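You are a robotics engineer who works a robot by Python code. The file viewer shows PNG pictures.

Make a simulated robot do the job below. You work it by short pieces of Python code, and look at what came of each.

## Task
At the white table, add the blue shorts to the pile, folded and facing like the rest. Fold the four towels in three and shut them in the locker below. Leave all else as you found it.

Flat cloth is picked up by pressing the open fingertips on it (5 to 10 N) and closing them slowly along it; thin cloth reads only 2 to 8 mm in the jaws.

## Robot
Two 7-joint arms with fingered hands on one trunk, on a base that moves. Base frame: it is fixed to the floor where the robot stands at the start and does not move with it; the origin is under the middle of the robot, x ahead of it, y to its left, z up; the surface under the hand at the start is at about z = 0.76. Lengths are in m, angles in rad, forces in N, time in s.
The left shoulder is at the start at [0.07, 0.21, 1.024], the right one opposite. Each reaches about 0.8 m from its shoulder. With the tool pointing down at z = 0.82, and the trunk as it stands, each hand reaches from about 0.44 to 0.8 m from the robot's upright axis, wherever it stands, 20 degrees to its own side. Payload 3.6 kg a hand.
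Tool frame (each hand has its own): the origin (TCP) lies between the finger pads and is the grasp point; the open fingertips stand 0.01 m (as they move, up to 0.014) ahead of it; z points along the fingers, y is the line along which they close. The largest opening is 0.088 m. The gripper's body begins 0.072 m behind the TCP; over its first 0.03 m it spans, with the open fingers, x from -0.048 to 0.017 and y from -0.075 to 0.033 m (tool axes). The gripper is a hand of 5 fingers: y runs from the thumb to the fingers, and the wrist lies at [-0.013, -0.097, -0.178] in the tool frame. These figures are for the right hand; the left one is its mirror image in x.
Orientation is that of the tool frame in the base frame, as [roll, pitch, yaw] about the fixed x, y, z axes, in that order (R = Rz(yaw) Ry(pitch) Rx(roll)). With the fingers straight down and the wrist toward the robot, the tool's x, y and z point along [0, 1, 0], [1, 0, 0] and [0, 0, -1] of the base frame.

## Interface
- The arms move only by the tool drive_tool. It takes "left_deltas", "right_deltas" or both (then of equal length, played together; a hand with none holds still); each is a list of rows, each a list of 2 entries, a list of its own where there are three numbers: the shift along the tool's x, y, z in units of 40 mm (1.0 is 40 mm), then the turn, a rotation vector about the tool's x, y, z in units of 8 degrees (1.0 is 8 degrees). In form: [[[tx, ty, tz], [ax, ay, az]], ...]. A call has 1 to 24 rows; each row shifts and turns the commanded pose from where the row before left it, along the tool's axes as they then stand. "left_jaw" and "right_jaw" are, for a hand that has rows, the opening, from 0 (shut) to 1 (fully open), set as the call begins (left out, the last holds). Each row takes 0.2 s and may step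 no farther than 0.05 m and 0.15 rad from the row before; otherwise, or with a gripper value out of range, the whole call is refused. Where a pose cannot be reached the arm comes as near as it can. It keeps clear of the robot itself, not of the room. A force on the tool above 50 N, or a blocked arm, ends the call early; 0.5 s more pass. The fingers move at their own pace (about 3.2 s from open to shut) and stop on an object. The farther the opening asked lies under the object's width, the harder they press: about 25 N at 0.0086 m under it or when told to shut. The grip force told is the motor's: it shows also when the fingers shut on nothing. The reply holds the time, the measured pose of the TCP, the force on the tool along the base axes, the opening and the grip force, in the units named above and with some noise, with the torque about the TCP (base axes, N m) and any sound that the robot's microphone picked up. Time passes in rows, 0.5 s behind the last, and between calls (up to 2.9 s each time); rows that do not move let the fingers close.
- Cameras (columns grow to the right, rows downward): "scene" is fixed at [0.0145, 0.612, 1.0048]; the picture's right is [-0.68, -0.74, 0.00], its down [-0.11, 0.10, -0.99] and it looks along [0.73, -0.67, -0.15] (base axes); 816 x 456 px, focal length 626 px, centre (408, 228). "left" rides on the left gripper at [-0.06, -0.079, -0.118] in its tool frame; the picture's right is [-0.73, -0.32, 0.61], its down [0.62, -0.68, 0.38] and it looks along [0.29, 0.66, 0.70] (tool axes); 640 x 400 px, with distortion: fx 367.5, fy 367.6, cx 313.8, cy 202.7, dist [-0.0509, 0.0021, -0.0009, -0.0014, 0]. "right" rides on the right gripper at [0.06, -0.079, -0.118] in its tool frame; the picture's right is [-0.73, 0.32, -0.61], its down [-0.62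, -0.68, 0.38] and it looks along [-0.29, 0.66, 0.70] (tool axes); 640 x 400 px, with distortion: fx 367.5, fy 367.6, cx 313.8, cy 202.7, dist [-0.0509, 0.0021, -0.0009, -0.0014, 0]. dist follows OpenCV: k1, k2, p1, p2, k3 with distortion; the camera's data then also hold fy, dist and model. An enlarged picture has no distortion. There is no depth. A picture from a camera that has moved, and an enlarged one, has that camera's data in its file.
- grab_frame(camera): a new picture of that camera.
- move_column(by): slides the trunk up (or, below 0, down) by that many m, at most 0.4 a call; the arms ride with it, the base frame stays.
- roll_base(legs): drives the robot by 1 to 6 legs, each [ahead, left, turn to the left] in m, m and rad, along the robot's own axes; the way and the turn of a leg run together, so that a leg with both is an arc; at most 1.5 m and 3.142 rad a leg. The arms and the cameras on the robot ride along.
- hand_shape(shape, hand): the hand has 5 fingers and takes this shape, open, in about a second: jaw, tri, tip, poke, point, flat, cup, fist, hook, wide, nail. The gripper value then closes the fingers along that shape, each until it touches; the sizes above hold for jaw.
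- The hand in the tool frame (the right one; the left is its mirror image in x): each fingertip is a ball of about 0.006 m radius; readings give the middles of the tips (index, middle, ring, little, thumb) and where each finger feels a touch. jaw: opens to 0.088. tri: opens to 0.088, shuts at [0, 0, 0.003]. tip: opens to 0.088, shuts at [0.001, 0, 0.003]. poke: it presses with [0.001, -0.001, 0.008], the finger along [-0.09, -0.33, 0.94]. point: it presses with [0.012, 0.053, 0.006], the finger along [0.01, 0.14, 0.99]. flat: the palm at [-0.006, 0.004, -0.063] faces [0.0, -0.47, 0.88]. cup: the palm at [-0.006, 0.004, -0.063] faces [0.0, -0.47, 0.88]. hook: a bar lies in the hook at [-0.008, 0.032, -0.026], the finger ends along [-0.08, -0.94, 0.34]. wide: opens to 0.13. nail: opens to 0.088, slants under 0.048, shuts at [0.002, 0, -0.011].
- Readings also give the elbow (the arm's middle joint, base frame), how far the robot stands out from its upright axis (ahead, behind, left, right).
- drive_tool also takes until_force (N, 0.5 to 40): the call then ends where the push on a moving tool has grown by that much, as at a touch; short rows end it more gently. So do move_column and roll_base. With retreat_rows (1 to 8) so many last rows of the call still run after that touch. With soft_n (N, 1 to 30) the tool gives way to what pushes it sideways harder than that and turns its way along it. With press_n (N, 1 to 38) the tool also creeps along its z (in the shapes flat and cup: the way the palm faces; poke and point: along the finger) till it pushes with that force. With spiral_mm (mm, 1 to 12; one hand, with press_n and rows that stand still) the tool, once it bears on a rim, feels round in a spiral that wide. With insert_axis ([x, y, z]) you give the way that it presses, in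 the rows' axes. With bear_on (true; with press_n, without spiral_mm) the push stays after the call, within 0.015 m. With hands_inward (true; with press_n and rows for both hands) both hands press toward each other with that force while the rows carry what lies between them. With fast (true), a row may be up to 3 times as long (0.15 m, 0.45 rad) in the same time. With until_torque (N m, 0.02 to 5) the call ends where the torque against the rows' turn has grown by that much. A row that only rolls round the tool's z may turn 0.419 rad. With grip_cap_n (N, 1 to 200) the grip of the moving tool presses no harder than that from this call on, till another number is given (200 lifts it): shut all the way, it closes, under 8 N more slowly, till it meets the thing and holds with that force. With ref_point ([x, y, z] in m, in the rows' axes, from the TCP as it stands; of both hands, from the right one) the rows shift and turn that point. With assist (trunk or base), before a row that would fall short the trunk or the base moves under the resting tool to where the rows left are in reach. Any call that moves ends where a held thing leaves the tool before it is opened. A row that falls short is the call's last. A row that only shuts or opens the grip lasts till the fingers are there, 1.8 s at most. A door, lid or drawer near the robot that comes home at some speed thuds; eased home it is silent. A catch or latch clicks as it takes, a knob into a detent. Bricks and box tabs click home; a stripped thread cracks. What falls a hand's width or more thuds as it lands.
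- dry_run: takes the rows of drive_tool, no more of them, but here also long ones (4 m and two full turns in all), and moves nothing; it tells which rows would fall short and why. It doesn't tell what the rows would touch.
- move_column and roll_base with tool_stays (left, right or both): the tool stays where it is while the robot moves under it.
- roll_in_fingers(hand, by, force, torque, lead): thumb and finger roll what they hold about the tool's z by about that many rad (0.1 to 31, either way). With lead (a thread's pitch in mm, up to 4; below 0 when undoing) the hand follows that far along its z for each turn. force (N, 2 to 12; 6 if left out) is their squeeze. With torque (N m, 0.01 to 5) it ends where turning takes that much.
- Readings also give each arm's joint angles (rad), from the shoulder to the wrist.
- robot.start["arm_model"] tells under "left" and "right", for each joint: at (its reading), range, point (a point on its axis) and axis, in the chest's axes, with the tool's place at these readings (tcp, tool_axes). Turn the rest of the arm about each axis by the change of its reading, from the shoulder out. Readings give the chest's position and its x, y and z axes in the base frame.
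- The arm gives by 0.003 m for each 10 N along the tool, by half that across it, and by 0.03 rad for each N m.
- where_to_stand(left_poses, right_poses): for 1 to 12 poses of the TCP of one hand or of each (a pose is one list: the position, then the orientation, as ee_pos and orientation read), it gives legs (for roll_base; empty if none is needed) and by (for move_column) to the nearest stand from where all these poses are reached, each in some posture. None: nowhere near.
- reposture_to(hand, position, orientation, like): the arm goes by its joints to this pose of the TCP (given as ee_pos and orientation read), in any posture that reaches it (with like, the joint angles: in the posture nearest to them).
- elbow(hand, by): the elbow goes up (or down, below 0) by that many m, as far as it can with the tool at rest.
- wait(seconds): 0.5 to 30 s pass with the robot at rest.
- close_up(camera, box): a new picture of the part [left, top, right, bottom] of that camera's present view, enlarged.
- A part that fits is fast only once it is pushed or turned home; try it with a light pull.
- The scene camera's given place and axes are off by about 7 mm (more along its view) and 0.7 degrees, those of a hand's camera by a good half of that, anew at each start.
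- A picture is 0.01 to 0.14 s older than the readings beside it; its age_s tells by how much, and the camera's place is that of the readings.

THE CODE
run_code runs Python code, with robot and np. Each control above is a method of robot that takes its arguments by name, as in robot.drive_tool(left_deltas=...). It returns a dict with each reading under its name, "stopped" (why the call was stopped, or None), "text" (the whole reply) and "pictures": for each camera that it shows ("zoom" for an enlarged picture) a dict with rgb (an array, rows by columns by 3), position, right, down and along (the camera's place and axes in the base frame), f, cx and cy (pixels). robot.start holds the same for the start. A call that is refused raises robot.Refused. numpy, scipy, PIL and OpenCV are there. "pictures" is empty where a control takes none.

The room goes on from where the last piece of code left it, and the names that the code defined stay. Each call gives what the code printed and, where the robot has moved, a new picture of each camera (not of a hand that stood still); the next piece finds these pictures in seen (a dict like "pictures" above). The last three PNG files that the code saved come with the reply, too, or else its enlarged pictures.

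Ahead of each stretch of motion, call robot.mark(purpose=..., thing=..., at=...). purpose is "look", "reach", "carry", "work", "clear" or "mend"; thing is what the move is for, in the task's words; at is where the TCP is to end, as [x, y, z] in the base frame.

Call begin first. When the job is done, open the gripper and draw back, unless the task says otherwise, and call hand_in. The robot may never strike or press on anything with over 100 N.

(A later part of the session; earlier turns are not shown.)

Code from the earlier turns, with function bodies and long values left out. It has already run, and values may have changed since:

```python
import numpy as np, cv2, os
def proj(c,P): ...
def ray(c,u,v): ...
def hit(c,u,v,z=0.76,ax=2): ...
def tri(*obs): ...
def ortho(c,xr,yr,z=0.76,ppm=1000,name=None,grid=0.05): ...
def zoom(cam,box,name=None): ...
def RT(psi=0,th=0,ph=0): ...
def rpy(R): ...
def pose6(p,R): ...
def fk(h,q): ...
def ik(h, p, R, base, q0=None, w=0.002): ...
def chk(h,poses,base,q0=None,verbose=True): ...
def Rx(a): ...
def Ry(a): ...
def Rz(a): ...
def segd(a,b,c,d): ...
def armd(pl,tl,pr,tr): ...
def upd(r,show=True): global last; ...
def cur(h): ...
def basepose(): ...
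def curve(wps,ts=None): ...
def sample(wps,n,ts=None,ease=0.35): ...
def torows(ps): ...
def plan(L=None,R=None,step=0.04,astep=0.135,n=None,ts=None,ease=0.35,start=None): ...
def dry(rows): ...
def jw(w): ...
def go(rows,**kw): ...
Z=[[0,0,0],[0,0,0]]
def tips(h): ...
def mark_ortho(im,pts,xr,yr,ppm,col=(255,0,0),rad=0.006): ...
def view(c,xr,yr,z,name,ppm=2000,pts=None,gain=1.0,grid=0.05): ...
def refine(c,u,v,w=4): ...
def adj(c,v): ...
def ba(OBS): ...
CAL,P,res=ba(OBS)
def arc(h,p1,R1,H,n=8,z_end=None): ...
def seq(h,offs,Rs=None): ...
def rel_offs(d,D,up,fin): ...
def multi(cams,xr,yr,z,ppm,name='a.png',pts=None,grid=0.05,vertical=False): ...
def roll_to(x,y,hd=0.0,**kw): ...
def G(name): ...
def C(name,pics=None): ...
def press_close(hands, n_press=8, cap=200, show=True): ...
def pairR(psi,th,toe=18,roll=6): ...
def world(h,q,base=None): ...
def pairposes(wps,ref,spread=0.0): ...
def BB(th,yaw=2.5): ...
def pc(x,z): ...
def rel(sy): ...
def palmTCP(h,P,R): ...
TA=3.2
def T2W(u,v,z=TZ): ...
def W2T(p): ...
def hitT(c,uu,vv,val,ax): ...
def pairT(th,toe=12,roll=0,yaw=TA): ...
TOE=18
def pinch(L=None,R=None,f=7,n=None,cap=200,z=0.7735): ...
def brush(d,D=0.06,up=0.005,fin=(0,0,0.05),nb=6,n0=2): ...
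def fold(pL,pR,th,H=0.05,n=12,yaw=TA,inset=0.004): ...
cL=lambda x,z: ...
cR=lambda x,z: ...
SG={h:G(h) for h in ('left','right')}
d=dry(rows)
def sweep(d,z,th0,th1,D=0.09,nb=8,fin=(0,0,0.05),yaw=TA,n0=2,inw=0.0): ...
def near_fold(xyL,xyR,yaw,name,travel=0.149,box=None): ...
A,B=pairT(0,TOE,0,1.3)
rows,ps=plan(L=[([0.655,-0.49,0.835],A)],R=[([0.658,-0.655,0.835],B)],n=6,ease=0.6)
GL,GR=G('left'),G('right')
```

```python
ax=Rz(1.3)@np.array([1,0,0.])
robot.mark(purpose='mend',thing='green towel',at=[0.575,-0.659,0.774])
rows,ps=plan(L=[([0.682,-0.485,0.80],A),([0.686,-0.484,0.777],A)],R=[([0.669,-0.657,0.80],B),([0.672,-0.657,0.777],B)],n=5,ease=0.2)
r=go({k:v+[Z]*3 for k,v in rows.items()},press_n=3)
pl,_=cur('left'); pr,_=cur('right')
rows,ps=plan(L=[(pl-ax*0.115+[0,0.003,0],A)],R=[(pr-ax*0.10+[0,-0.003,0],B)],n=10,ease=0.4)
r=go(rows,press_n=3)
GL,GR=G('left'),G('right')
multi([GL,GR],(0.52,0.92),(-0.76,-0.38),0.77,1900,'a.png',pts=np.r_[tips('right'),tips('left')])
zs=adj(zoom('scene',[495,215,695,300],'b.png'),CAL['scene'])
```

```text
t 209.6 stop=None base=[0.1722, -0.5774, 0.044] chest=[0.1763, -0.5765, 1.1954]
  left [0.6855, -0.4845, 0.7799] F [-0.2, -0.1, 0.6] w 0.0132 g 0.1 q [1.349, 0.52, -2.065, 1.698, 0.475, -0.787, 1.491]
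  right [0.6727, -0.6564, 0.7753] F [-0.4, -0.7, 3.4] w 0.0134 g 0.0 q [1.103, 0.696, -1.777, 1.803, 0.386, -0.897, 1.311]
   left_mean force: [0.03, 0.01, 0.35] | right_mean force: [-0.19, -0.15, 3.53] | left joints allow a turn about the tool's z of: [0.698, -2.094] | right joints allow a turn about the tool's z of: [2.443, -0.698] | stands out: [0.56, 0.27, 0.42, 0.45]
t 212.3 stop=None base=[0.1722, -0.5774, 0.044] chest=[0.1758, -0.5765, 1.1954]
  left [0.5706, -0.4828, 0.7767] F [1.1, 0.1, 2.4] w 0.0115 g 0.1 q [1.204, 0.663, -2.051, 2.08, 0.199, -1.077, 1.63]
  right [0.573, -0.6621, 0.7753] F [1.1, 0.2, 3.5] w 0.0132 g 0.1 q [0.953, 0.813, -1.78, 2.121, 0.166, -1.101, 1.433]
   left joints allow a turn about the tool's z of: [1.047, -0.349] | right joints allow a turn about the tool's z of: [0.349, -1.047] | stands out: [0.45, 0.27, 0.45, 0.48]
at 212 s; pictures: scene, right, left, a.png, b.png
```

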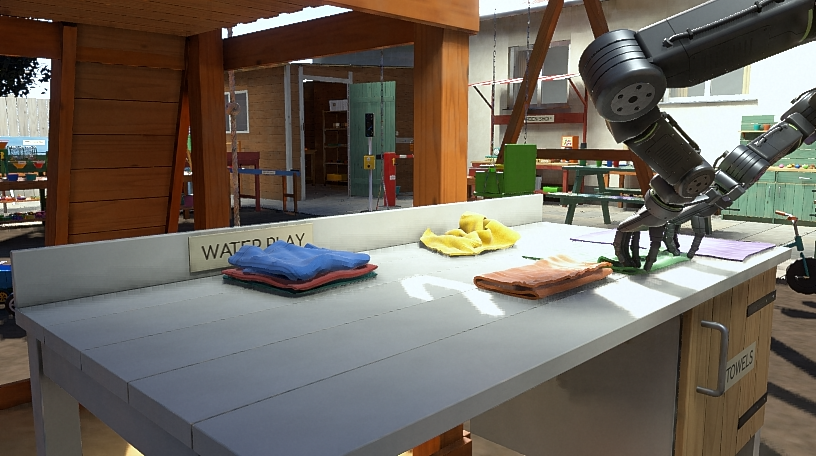

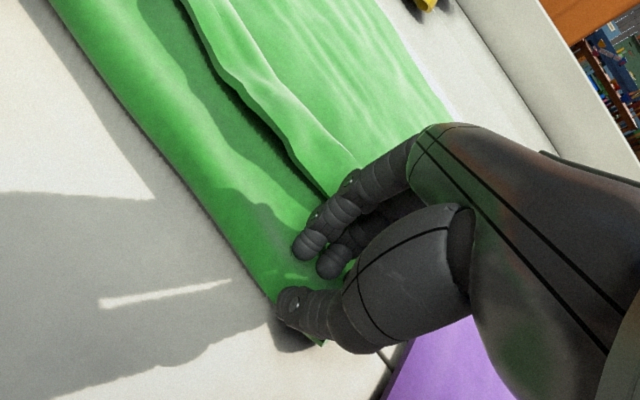

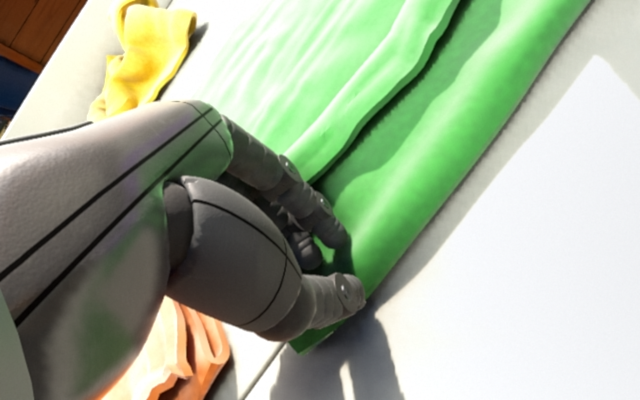

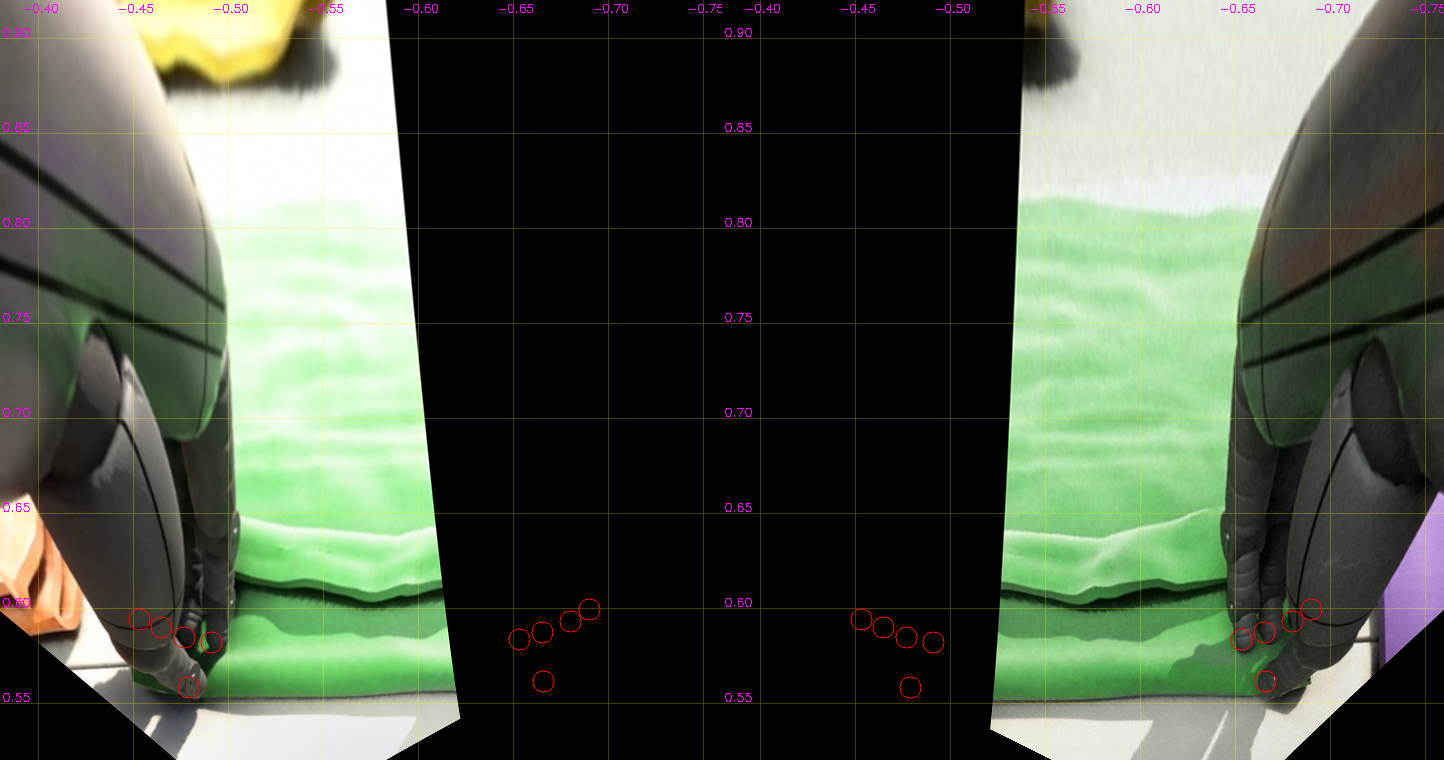

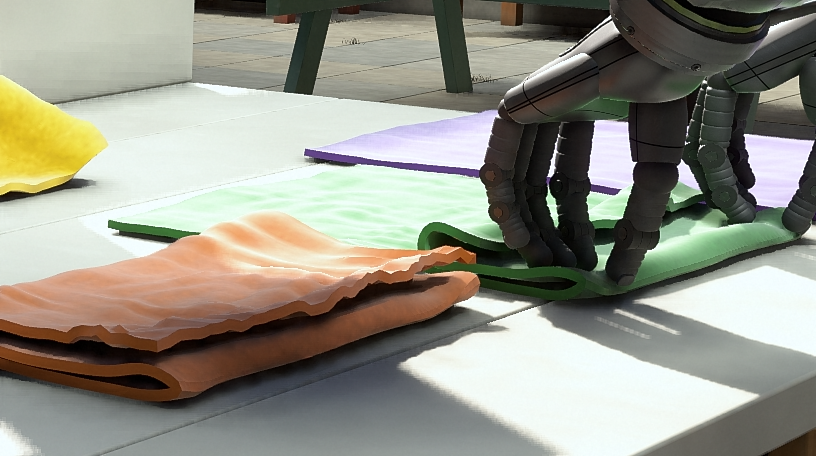

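```python
A0,B0=pairT(5,TOE,0,1.3)
robot.mark(purpose='mend',thing='green towel',at=[0.76,-0.645,0.835])
def line(h,pts,Rs):
    p,R=cur(h); return torows([(p,R)]+[(np.array(a,float),b) for a,b in zip(pts,Rs)])
xs=[0.572,0.578,0.588]+list(0.60+0.0125*np.arange(9))+[0.715,0.735,0.76]
zs_=[0.786,0.788,0.786]+[0.785]*9+[0.795,0.813,0.832]
yl=[-0.486,-0.494,-0.50]+[-0.50]*9+[-0.497,-0.49,-0.482]; yr=[-0.659,-0.65,-0.643]+[-0.642]*9+[-0.644,-0.65,-0.658]
rows=dict(left_deltas=line('left',zip(xs,yl,zs_),[A0]*13+[A]*2),right_deltas=line('right',zip(xs,yr,zs_),[B0]*13+[B]*2))
d=dry(rows)
if 'every row is in reach' in d['text']:
    r=go(rows)
    GL,GR=G('left'),G('right')
    zs=adj(zoom('scene',[495,215,695,300],'b.png'),CAL['scene'])
    multi([GL,GR,zs],(0.52,0.92),(-0.76,-0.38),0.767,1400,'a.png')
```

```text
dry 15 every row is in reach
left fingertips at the last pose, as now bent (base frame): [[0.77, -0.492, 0.828], [0.773, -0.478, 0.829], [0.778, -0.465, 0.832], [0.783, -0.454, 0.842], [0.747, -0.479, 0.829]]
right fingertips at the last pose, as now bent (base frame): [[0.769, -0.649, 0.828], [0.774, -0.662, 0.828], [0.779, -0.675, 0.831], [0.785, -0.686, 0.841], [0.747, -0.662, 0.829]]
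t 216.6 stop=None base=[0.1722, -0.5774, 0.044] chest=[0.1771, -0.5765, 1.1959]
  left [0.7594, -0.4832, 0.831] F [0.2, 0.1, 0.2] w 0.0126 g 0.0 q [1.473, 0.45, -2.037, 1.496, 0.803, -0.677, 1.216]
  right [0.7592, -0.6578, 0.8305] F [0.6, 0.2, -0.1] w 0.0141 g 0.1 q [1.26, 0.623, -1.724, 1.578, 0.719, -0.822, 1.042]
   left joints allow a turn about the tool's z of: [0.349, -1.745] | right joints allow a turn about the tool's z of: [1.92, -0.349] | stands out: [0.64, 0.27, 0.4, 0.44]
at 217 s; pictures: scene, right, left, b.png, a.png
```

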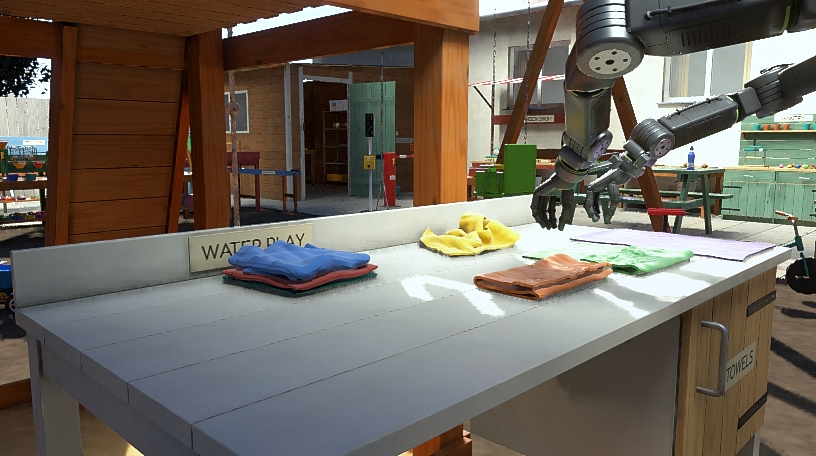

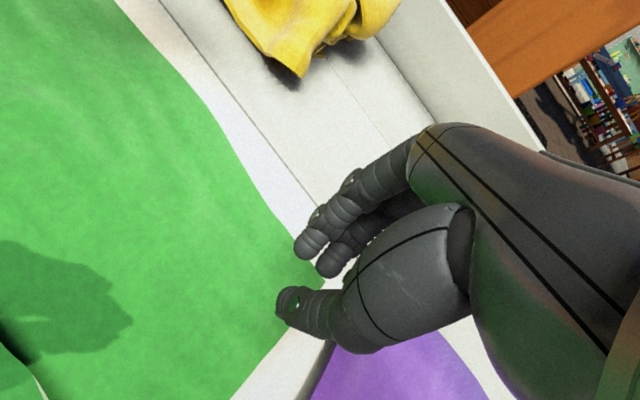

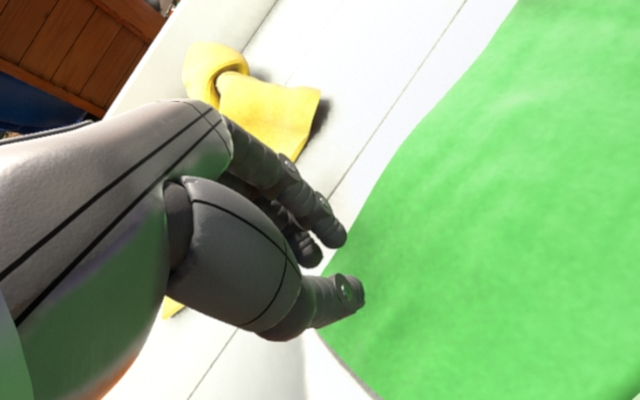

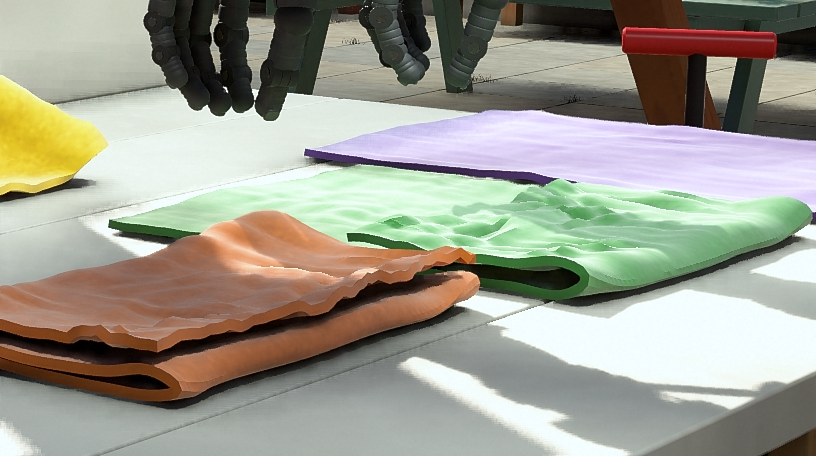

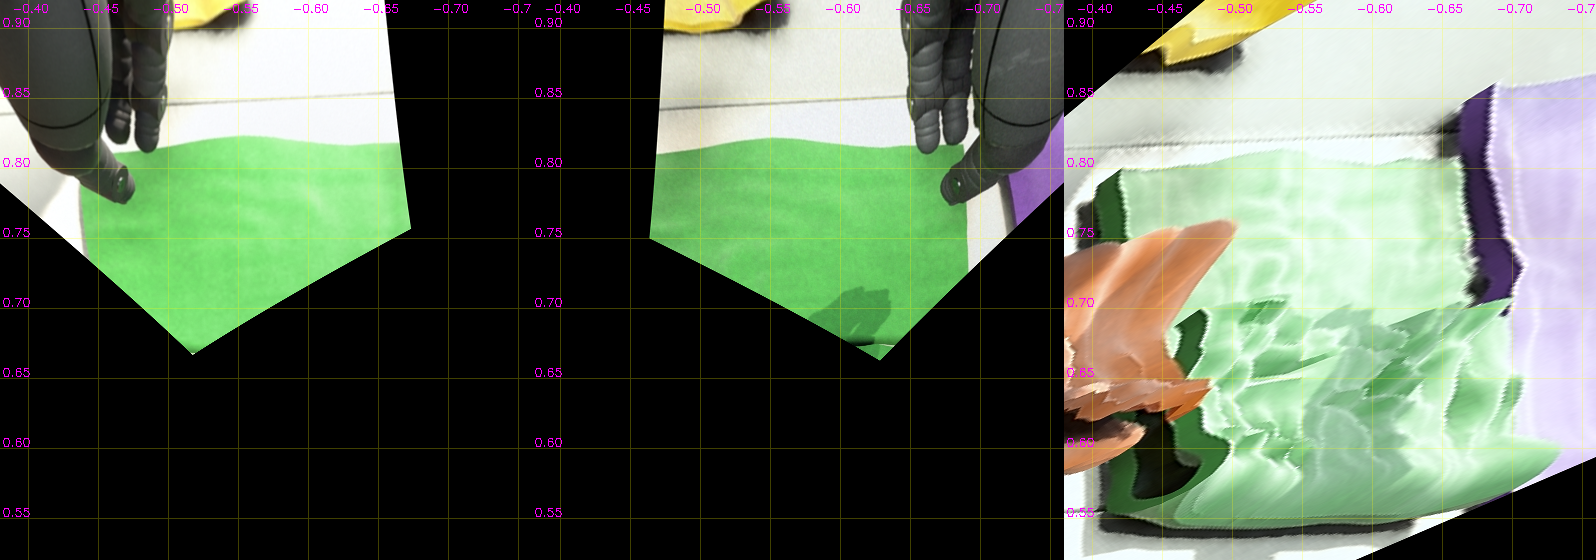

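```python
def far_fold(xyL,xyR,yaw,name,travel=0.166,box=None):
    ax=Rz(yaw)@np.array([1,0,0.]); A,B=pairT(0,TOE,0,yaw)
    robot.mark(purpose='reach',thing=name,at=[float(xyR[0]),float(xyR[1]),0.772])
    rows,ps=plan(L=[([xyL[0],xyL[1],0.80],A)],R=[([xyR[0],xyR[1],0.80],B)],step=0.015,ease=0.3)
    go(rows,left_jaw=jw(0.028),right_jaw=jw(0.028))
    r=pinch(L=(xyL,A),R=(xyR,B),z=0.7745,n=3)
    if r is None or r['stopped'] or min(r['left_grasp_force'],r['right_grasp_force'])<15: print('NO HOLD'); return
    pl,_=cur('left'); pr,_=cur('right')
    pL=pl-ax*travel; pR=pr-ax*travel; pL[2]=pR[2]=0.802
    robot.mark(purpose='work',thing=name,at=list(map(float,pR)))
    r=fold(pL,pR,12,H=0.055,yaw=yaw,inset=0.003)
    if r is None or r['stopped']: return
    if box: zoom('scene',box,'a.png')
    rows=sweep(-ax,0.7935,12,-8,D=0.085,fin=(-ax*0.015+[0,0,0.05]),yaw=yaw); d=robot.dry_run(**rows)
    if 'every row is in reach' not in d['text']: print(d['text']); return
    r=go(rows,left_jaw=jw(0.016),right_jaw=jw(0.016))
    if box: zoom('scene',box,'b.png')
    return r
r=far_fold([0.781,-0.469],[0.787,-0.657],1.5,'green towel',travel=0.165,box=[520,205,720,300])
multi(['left','right'],(0.48,0.78),(-0.76,-0.38),0.777,1900,'c.png')
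```

```text
t 217.8 stop=None base=[0.1722, -0.5774, 0.044] chest=[0.1775, -0.5764, 1.1959]
  left [0.7811, -0.4688, 0.8002] F [0.1, -0.7, 0.8] w 0.0267 g 0.0 q [1.403, 0.414, -2.042, 1.326, 0.829, -0.574, 1.147]
  right [0.7872, -0.6572, 0.7998] F [0.4, -0.3, 0.1] w 0.0281 g 0.1 q [1.216, 0.534, -1.726, 1.367, 0.763, -0.716, 0.956]
   left joints allow a turn about the tool's z of: [0.175, -1.745] | right joints allow a turn about the tool's z of: [1.745, -0.349] | stands out: [0.67, 0.27, 0.39, 0.41]
t 219.7 stop=None base=[0.1722, -0.5774, 0.044] chest=[0.1743, -0.5765, 1.1959]
  left [0.781, -0.4691, 0.7724] F [0.1, 0.2, 9.0] w 0.0286 g 0.1 q [1.332, 0.372, -2.035, 1.225, 0.812, -0.534, 1.131]
  right [0.7866, -0.656, 0.7718] F [-0.3, -0.2, 10.6] w 0.0281 g 0.1 q [1.157, 0.492, -1.723, 1.274, 0.731, -0.651, 0.941]
   left_mean force: [0.45, 0.45, 9.23] | right_mean force: [1.06, -0.6, 10.31] | left joints allow a turn about the tool's z of: [0.175, -1.571] | right joints allow a turn about the tool's z of: [1.571, -0.175] | stands out: [0.67, 0.27, 0.38, 0.4]
t 223.0 stop=None base=[0.1722, -0.5774, 0.044] chest=[0.175, -0.5766, 1.1959]
  left [0.7805, -0.47, 0.775] F [1.1, -2.5, 6.8] w 0.0 g 25.0 q [1.337, 0.377, -2.032, 1.239, 0.812, -0.539, 1.131]
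  right [0.7861, -0.6554, 0.7734] F [-1.3, 0.8, 7.0] w 0.0 g 25.2 q [1.161, 0.494, -1.721, 1.281, 0.737, -0.66, 0.937]
   left_mean force: [0.66, -2.92, 7.33] | right_mean force: [-0.97, 1.44, 7.55] | left joints allow a turn about the tool's z of: [0.175, -1.571] | right joints allow a turn about the tool's z of: [1.571, -0.175] | stands out: [0.65, 0.27, 0.38, 0.4]
left gap index/middle [0.001 0.001] thumb [-0.002 -0.005  0.004] index [-0.006  0.007  0.006]
right gap index/middle [0.001 0.003] thumb [ 0.001 -0.008  0.004] index [0.006 0.004 0.004]
t 226.5 stop=None base=[0.1722, -0.5774, 0.044] chest=[0.176, -0.5764, 1.195]
  left [0.6156, -0.4773, 0.7999] F [0.4, 0.1, 0.5] w 0.0 g 24.8 q [1.187, 0.682, -2.007, 2.061, 0.003, -1.121, 1.644]
  right [0.6212, -0.6573, 0.8] F [-0.3, 0.0, 0.9] w 0.0 g 25.2 q [0.935, 0.796, -1.721, 2.089, -0.021, -1.121, 1.443]
   left joints allow a turn about the tool's z of: [5.934, -0.349] | right joints allow a turn about the tool's z of: [0.349, -1.222] | stands out: [0.48, 0.27, 0.46, 0.48]
t 229.7 stop=None base=[0.1722, -0.5774, 0.044] chest=[0.1758, -0.5765, 1.1957]
  left [0.5169, -0.4795, 0.8437] F [-0.4, 0.0, 0.0] w 0.0185 g 0.0 q [1.342, 0.75, -2.019, 2.361, 0.463, -1.206, 1.592]
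  right [0.5221, -0.6609, 0.8428] F [0.1, -0.2, -0.4] w 0.0183 g 0.0 q [1.047, 0.88, -1.724, 2.391, 0.424, -1.292, 1.398]
   left joints allow a turn about the tool's z of: [0.873, -1.396] | right joints allow a turn about the tool's z of: [0.175, -1.047] | stands out: [0.4, 0.27, 0.47, 0.49]
at 230 s; pictures: scene, right, left, a.png, b.png, c.png
```

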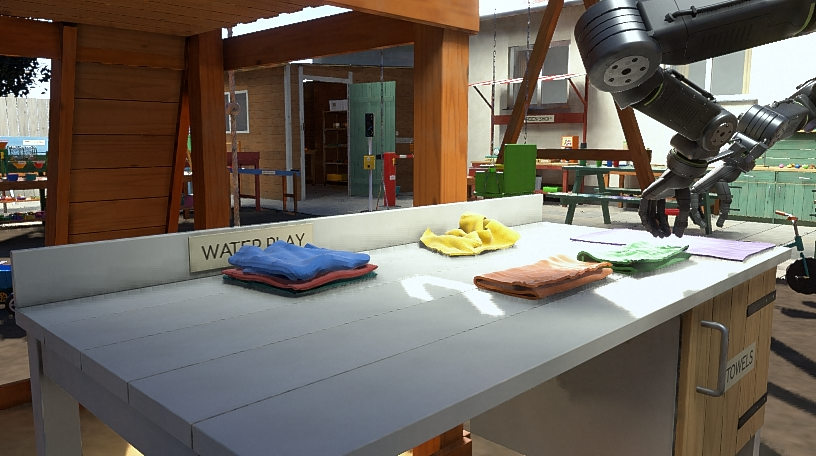

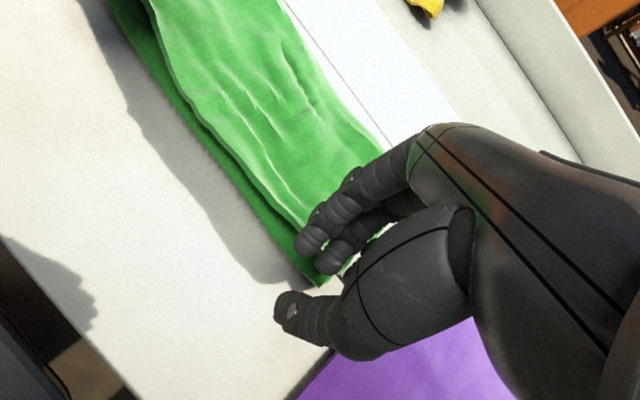

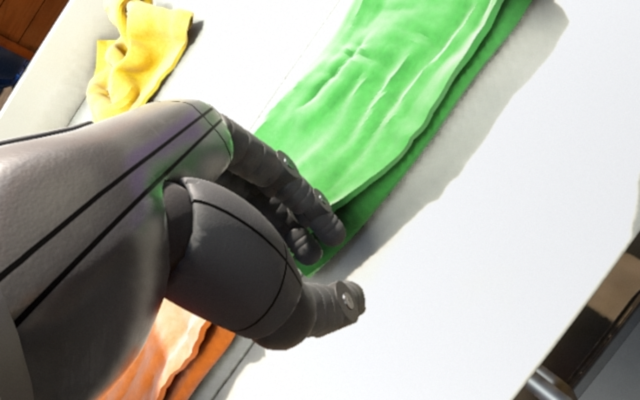

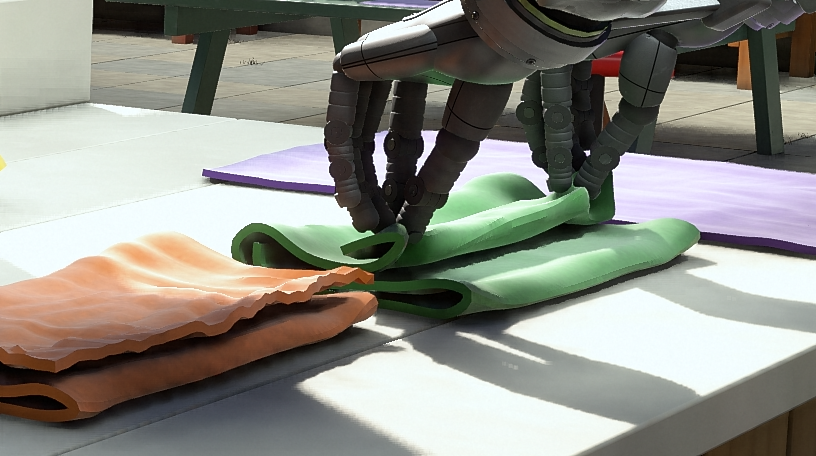

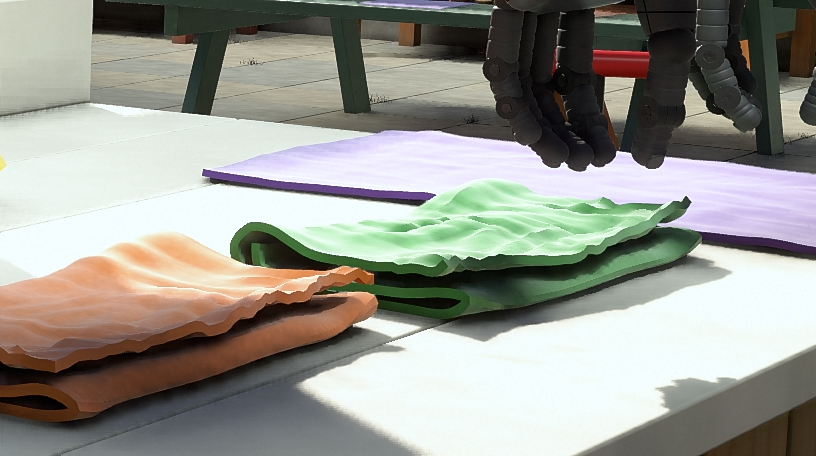

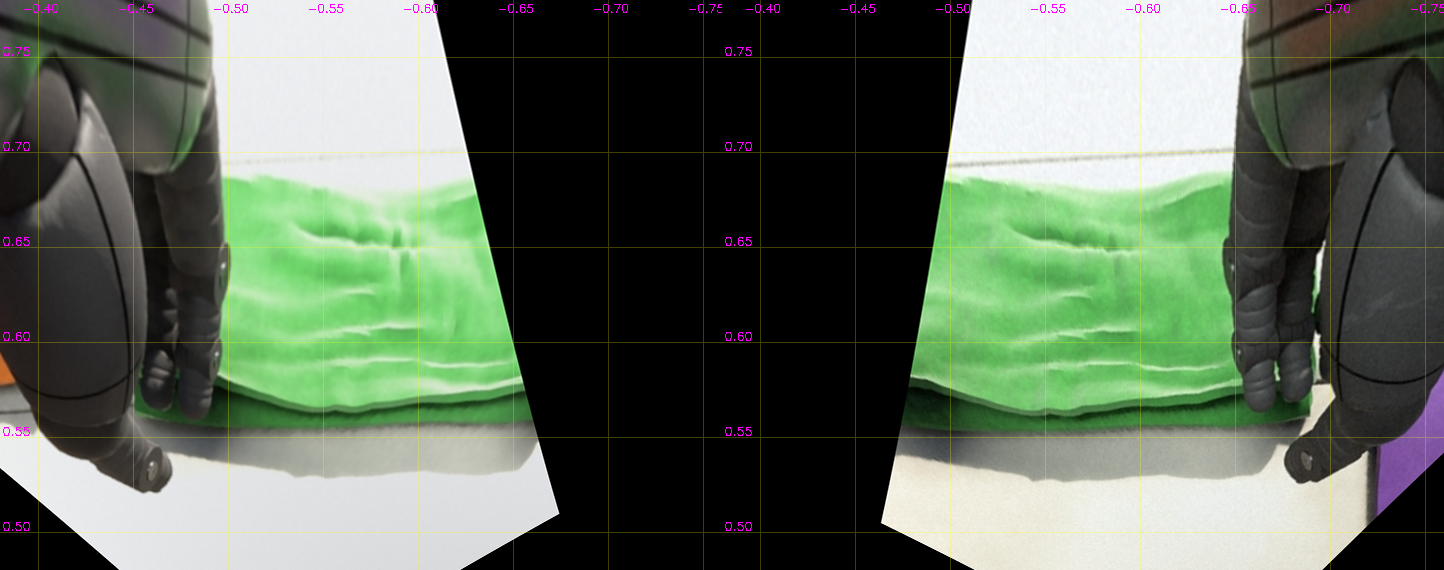

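```python
robot.mark(purpose='reach',thing='purple towel',at=[0.528,-0.945,0.772])
r=roll_to(0.178,-0.86,np.radians(2.5))
GL,GR=G('left'),G('right')
multi([GL,GR],(0.42,0.95),(-1.04,-0.66),0.765,1600,'a.png',pts=np.r_[tips('right'),tips('left')])
```

```text
t 232.2 stop=None base=[0.177, -0.8592, 0.046] chest=[0.1817, -0.8593, 1.1957]
  left [0.5223, -0.7631, 0.844] F [-0.5, 0.0, 0.0] w 0.0185 g 0.1 q [1.34, 0.75, -2.019, 2.363, 0.461, -1.21, 1.592]
  right [0.5278, -0.9439, 0.8427] F [0.2, 0.2, -0.6] w 0.0183 g 0.0 q [1.047, 0.88, -1.724, 2.389, 0.424, -1.29, 1.398]
   stands out: [0.4, 0.27, 0.47, 0.5]
at 232 s; pictures: scene, right, left, a.png
```

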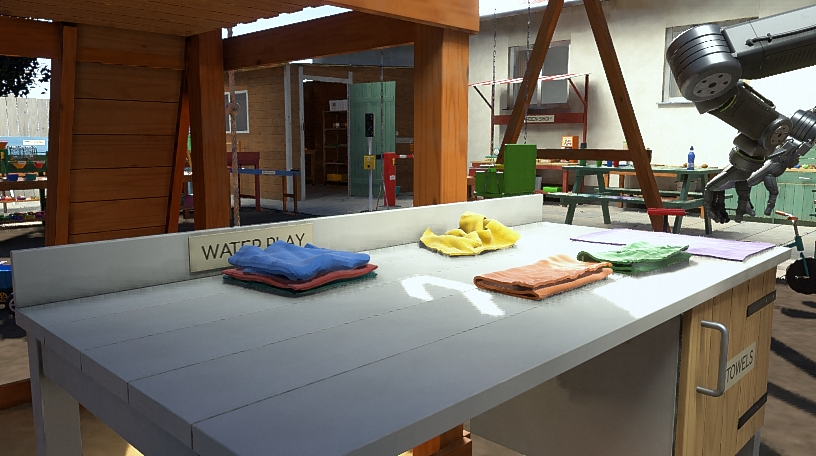

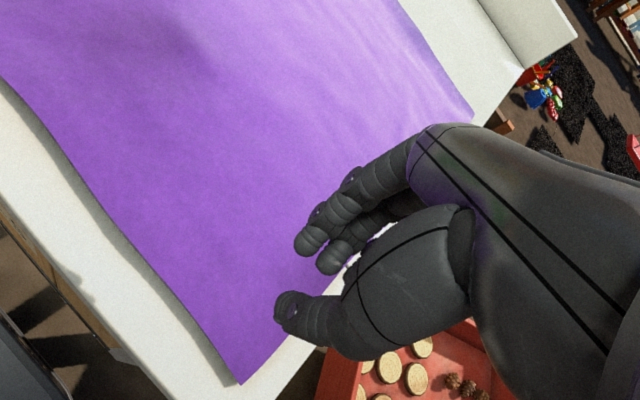

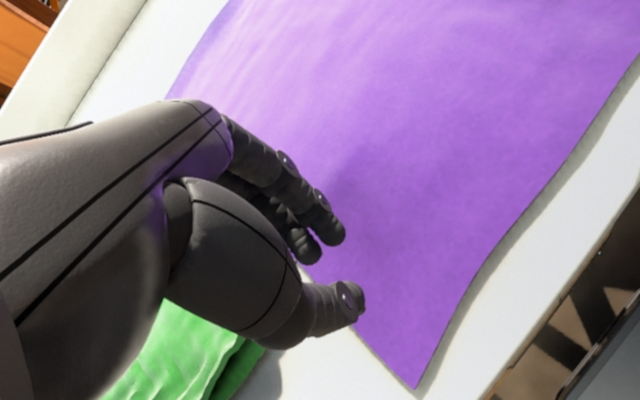

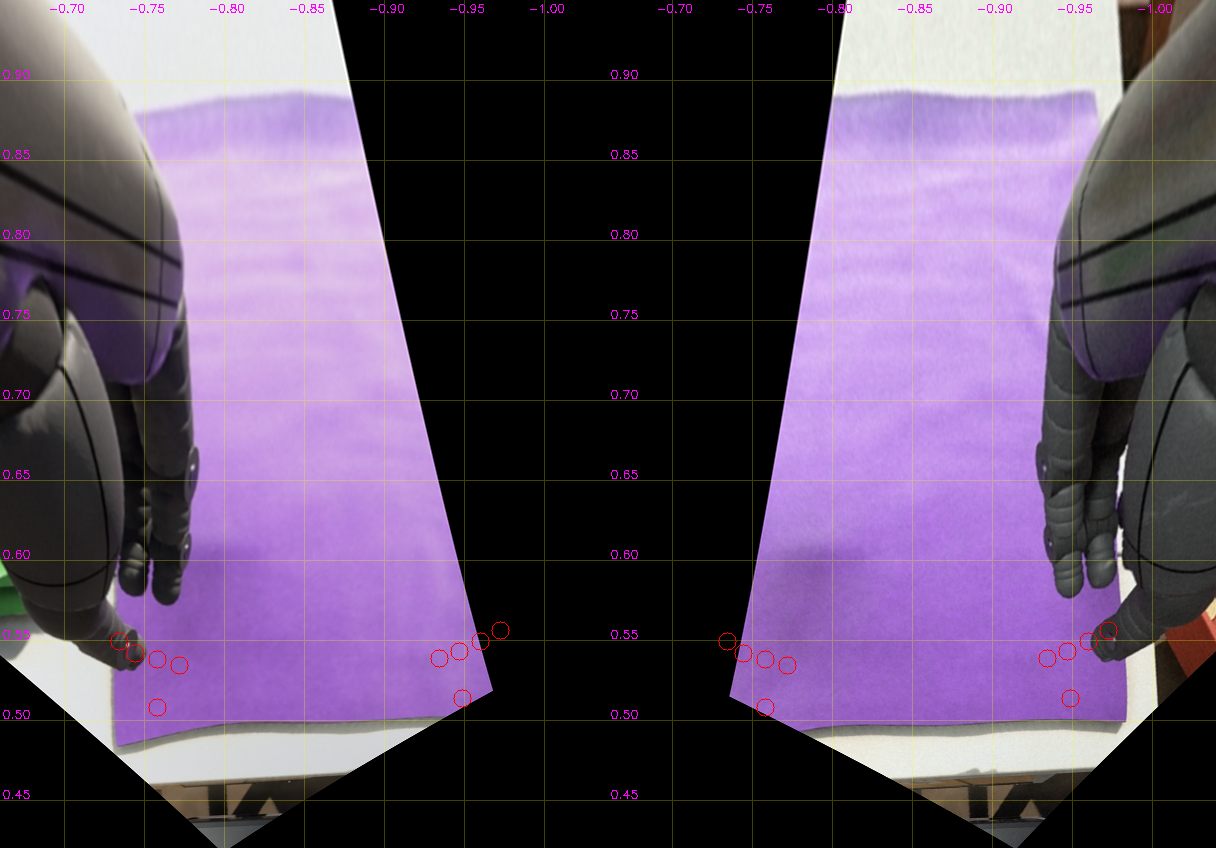

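```python
print('crate',hit(GR,320,395,0.15),hit(GR,470,320,0.15))
def near_fold1(xyL,xyR,yaw,name,travel=0.145,box=None,pre=True):
    ax=Rz(yaw)@np.array([1,0,0.]); lat=Rz(yaw)@np.array([0,1.,0]); A,B=pairT(0,TOE,0,yaw)
    robot.mark(purpose='reach',thing=name,at=[float(xyR[0]),float(xyR[1]),0.772])
    if pre:
        rows,ps=plan(L=[([xyL[0],xyL[1],0.80],A)],R=[([xyR[0],xyR[1],0.80],B)],step=0.015,ease=0.3)
        go(rows,left_jaw=jw(0.028),right_jaw=jw(0.028))
    r=pinch(L=(xyL,A),R=(xyR,B),z=0.7745,n=3)
    if r is None or r['stopped'] or min(r['left_grasp_force'],r['right_grasp_force'])<15: print('NO HOLD'); return
    pl,_=cur('left'); pr,_=cur('right')
    pL=pl+ax*travel; pR=pr+ax*travel; pL[2]=pR[2]=0.795
    robot.mark(purpose='work',thing=name,at=list(map(float,pR)))
    r=fold(pL,pR,-20,yaw=yaw,inset=0.003)
    if r is None or r['stopped']: return
    if box: zoom('scene',box,'a.png')
    prof=[(0,0,0,-20),(0.001,0,0.001,-20),(0.006,0,0.003,-20),(0.014,0,0.008,-18),(0.018,0.002,0.018,-14),(0.008,0.007,0.027,-8),(-0.015,0.014,0.028,-2),(-0.037,0.02,0.022,3),(-0.047,0.022,0.012,5)]
    rows={h+'_deltas':seq(h,[ax*a+lat*sg*b+[0,0,c] for a,b,c,t in prof],[pairT(t,TOE,0,yaw)[i] for a,b,c,t in prof]) for h,i,sg in (('left',0,-1),('right',1,1))}
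    d=robot.dry_run(**rows)
    if 'every row is in reach' not in d['text']: print(d['text']); return
    r=go(rows,left_jaw=jw(0.024),right_jaw=jw(0.024))
    if box: zoom('scene',box,'b.png')
    return r
r=near_fold1([0.521,-0.764],[0.529,-0.952],2.8,'purple towel',box=[580,195,780,285])
multi(['left','right'],(0.55,0.85),(-1.04,-0.66),0.777,1900,'c.png',pts=np.r_[tips('right'),tips('left')])
```

```text
crate [ 0.773 -1.349  0.15 ] [ 1.358 -1.625  0.15 ]
t 233.5 stop=None base=[0.1771, -0.8593, 0.046] chest=[0.1817, -0.8584, 1.1957]
  left [0.5211, -0.7638, 0.8] F [0.2, 0.1, 0.9] w 0.0296 g 0.1 q [1.169, 0.71, -2.068, 2.293, 0.131, -1.274, 1.689]
  right [0.5291, -0.9519, 0.8] F [0.0, -0.3, 0.4] w 0.0292 g 0.1 q [0.908, 0.894, -1.792, 2.323, 0.087, -1.213, 1.438]
   left joints allow a turn about the tool's z of: [1.222, -0.175] | right joints allow a turn about the tool's z of: [0.175, -1.047] | stands out: [0.4, 0.27, 0.46, 0.5]
t 235.4 stop=None base=[0.1771, -0.8592, 0.046] chest=[0.1812, -0.8583, 1.1957]
  left [0.5221, -0.7642, 0.7718] F [1.3, -0.6, 4.3] w 0.025 g 1.9 q [1.1, 0.695, -2.073, 2.21, 0.056, -1.227, 1.705]
  right [0.5304, -0.951, 0.771] F [1.6, 1.6, 8.2] w 0.0237 g 2.6 q [0.848, 0.867, -1.796, 2.232, 0.019, -1.155, 1.457]
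   left_mean force: [0.92, -0.26, 4.64] | right_mean force: [0.56, -0.16, 9.76] | left joints allow a turn about the tool's z of: [1.222, -0.175] | right joints allow a turn about the tool's z of: [0.175, -1.222] | stands out: [0.4, 0.27, 0.46, 0.49]
t 236.7 stop=None base=[0.1771, -0.8592, 0.046] chest=[0.1812, -0.8582, 1.1957]
  left [0.5217, -0.7642, 0.7725] F [2.0, -0.4, 6.1] w 0.0214 g 0.8 q [1.098, 0.695, -2.072, 2.213, 0.052, -1.229, 1.705]
  right [0.5303, -0.9509, 0.7716] F [2.2, 1.6, 8.0] w 0.0206 g 0.0 q [0.848, 0.867, -1.796, 2.234, 0.019, -1.159, 1.456]
   left_mean force: [1.64, -0.3, 7.03] | right_mean force: [2.13, 1.67, 7.91] | left joints allow a turn about the tool's z of: [1.222, -0.175] | right joints allow a turn about the tool's z of: [0.175, -1.222] | stands out: [0.4, 0.27, 0.46, 0.49]
t 239.7 stop=None base=[0.1771, -0.8592, 0.046] chest=[0.18, -0.8583, 1.1958]
  left [0.5208, -0.7648, 0.7722] F [-0.9, -1.1, 9.8] w 0.0011 g 25.5 q [1.094, 0.695, -2.07, 2.21, 0.052, -1.225, 1.705]
  right [0.5292, -0.9498, 0.7722] F [-0.2, 2.9, 7.4] w 0.0015 g 24.7 q [0.848, 0.866, -1.794, 2.234, 0.023, -1.157, 1.456]
   left_mean force: [0.01, -2.07, 8.19] | right_mean force: [-0.47, 2.32, 7.96] | left joints allow a turn about the tool's z of: [1.222, -0.175] | right joints allow a turn about the tool's z of: [0.175, -1.222] | stands out: [0.39, 0.27, 0.46, 0.49]
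left gap index/middle [-0.001  0.001] thumb [-0.002 -0.     0.   ] index [-0.008  0.009  0.004]
right gap index/middle [0.002 0.003] thumb [-0.001 -0.003 -0.   ] index [0.007 0.008 0.004]
t 243.0 stop=None base=[0.177, -0.8592, 0.046] chest=[0.1828, -0.8583, 1.1962]
  left [0.6661, -0.7608, 0.7932] F [-1.2, -0.3, 0.6] w 0.0008 g 25.1 q [1.36, 0.536, -1.943, 1.62, 1.107, -0.845, 1.026]
  right [0.6739, -0.9418, 0.792] F [0.5, 0.4, -0.7] w 0.0008 g 24.9 q [1.148, 0.649, -1.648, 1.637, 1.031, -0.984, 0.848]
   left joints allow a turn about the tool's z of: [1.571, -1.571] | right joints allow a turn about the tool's z of: [1.745, -1.571] | stands out: [0.55, 0.27, 0.42, 0.44]
t 245.4 stop=None base=[0.1771, -0.8592, 0.046] chest=[0.1824, -0.8583, 1.1956]
  left [0.6202, -0.7854, 0.8052] F [0.1, 0.1, 1.0] w 0.0252 g 0.0 q [1.236, 0.597, -1.976, 2.03, 0.229, -1.134, 1.609]
  right [0.6257, -0.9214, 0.8036] F [-0.3, -0.4, 0.5] w 0.0265 g 0.1 q [0.99, 0.745, -1.698, 2.061, 0.19, -1.108, 1.356]
   left joints allow a turn about the tool's z of: [1.222, -0.349] | right joints allow a turn about the tool's z of: [0.349, -1.047] | stands out: [0.49, 0.27, 0.43, 0.46]
at 245 s; pictures: scene, right, left, a.png, b.png, c.png
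```

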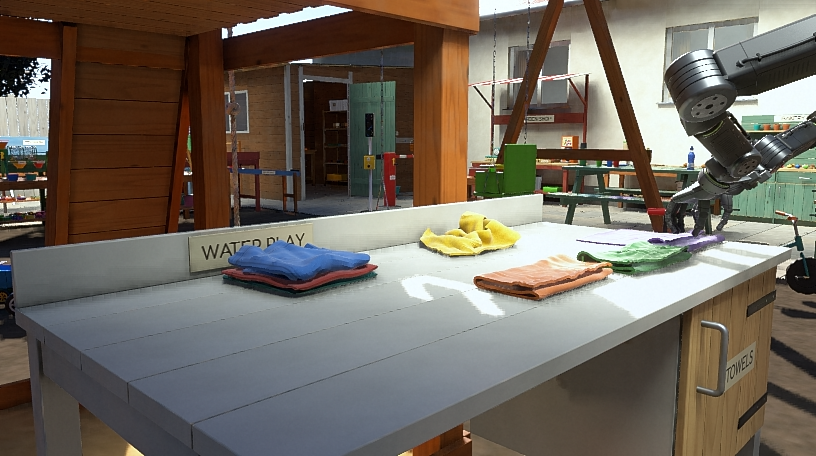

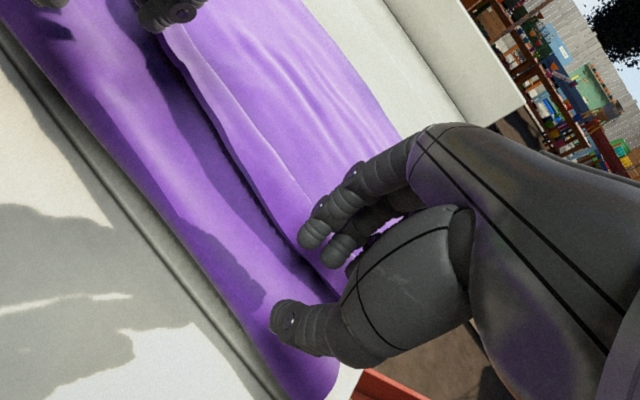

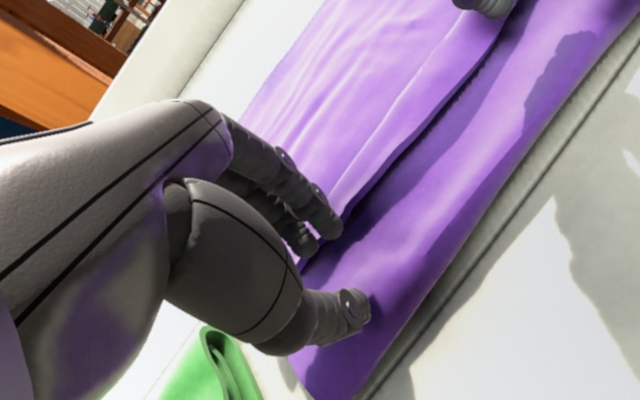

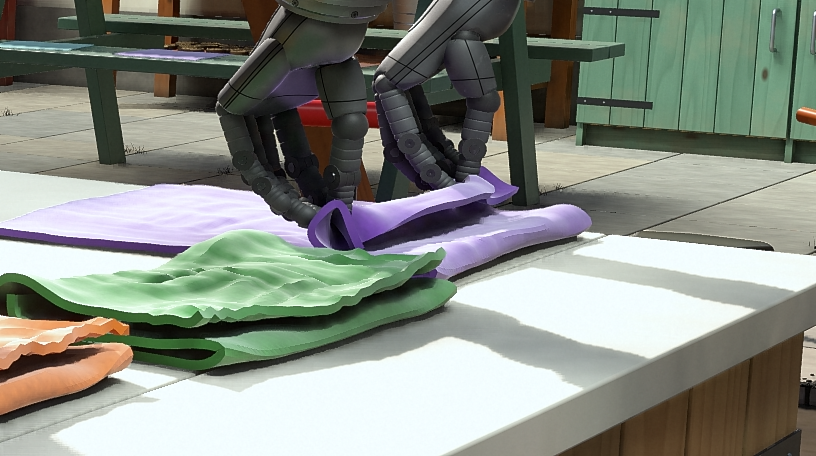

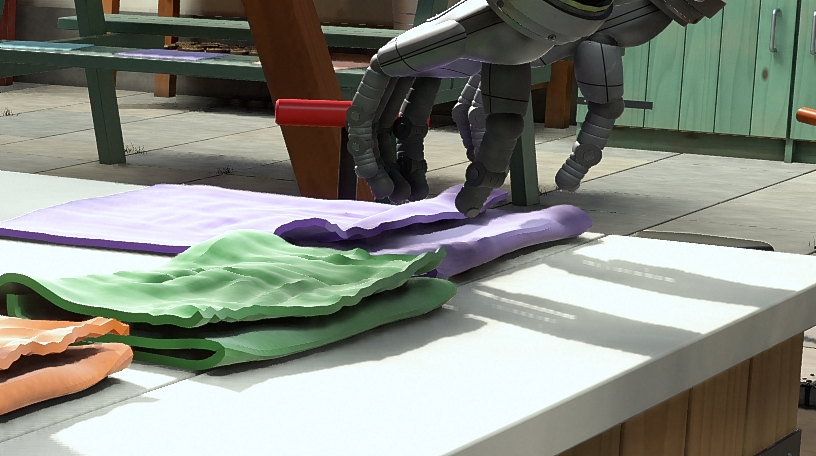

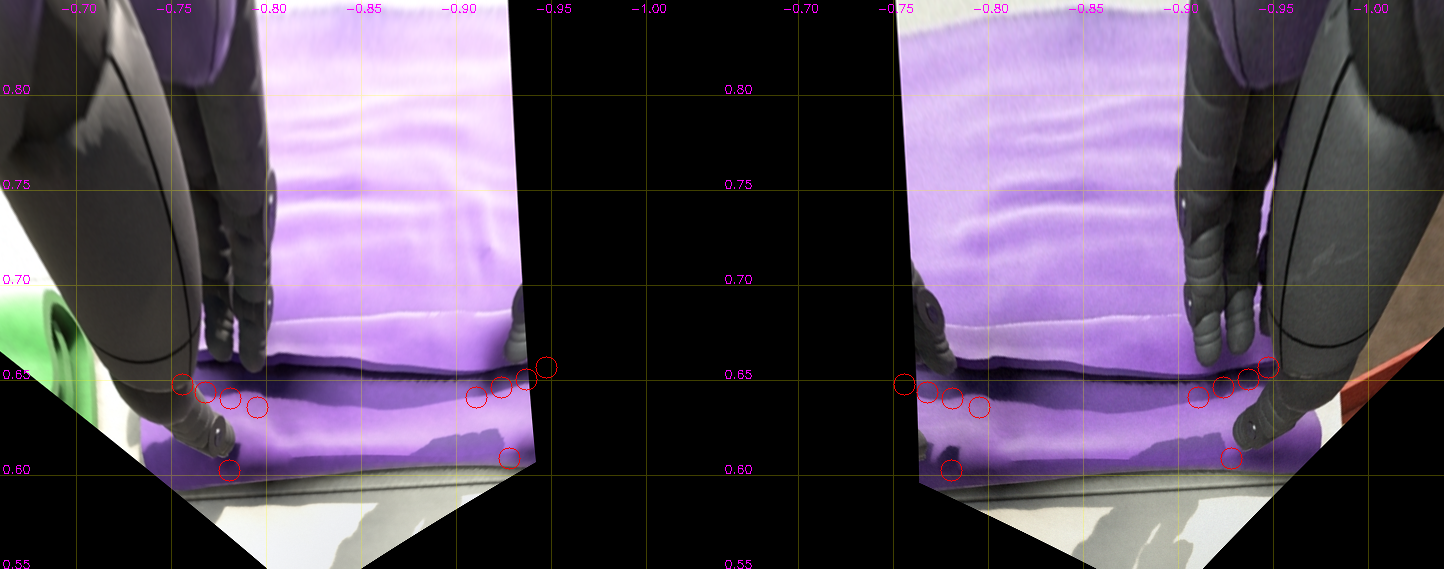

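```python
def lip_sweep(yaw,D=0.125,out=0.02,far=0.06):
    ax=Rz(yaw)@np.array([1,0,0.]); lat=Rz(yaw)@np.array([0,1.,0]); rows={}
    for h,i,sg in (('left',0,1),('right',1,-1)):
        p,R=cur(h); A0=pairT(5,TOE,0,yaw)[i]; A=pairT(0,TOE,0,yaw)[i]
        o=[ax*0.0+[0,0,(0.785-p[2])*0.5],ax*0.002+[0,0,(0.785-p[2])*0.9]]+[ax*D*k/10+[0,0,0.785-p[2]] for k in range(1,11)]
        o+=[ax*(D+far*k/3)+lat*sg*out*k/3+[0,0,0.785+dz-p[2]] for k,dz in ((1,0.011),(2,0.03),(3,0.045))]
        rows[h+'_deltas']=seq(h,o,[A0]*13+[A]*2)
    d=robot.dry_run(**rows)
    if 'every row is in reach' not in d['text']: print(d['text']); return
    return go(rows,left_jaw=jw(0.013),right_jaw=jw(0.013))
r=lip_sweep(2.8,D=0.12)
zoom('scene',[560,200,760,290],'b.png')
multi(['left','right'],(0.62,0.95),(-1.04,-0.66),0.767,1900,'a.png',pts=np.r_[tips('right'),tips('left')])
```

```text
t 249.9 stop=None base=[0.177, -0.8592, 0.046] chest=[0.1835, -0.8583, 1.1964]
  left [0.7989, -0.7568, 0.8294] F [0.1, -0.5, 0.5] w 0.0132 g 0.1 q [1.442, 0.408, -1.998, 1.332, 0.906, -0.635, 1.086]
  right [0.8059, -0.9329, 0.8307] F [0.4, 0.0, -0.3] w 0.0124 g 0.1 q [1.274, 0.522, -1.709, 1.36, 0.862, -0.74, 0.857]
   left joints allow a turn about the tool's z of: [0.175, -1.571] | right joints allow a turn about the tool's z of: [1.745, -0.349] | stands out: [0.67, 0.27, 0.38, 0.41]
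at 250 s; pictures: scene, right, left, b.png, a.png
```

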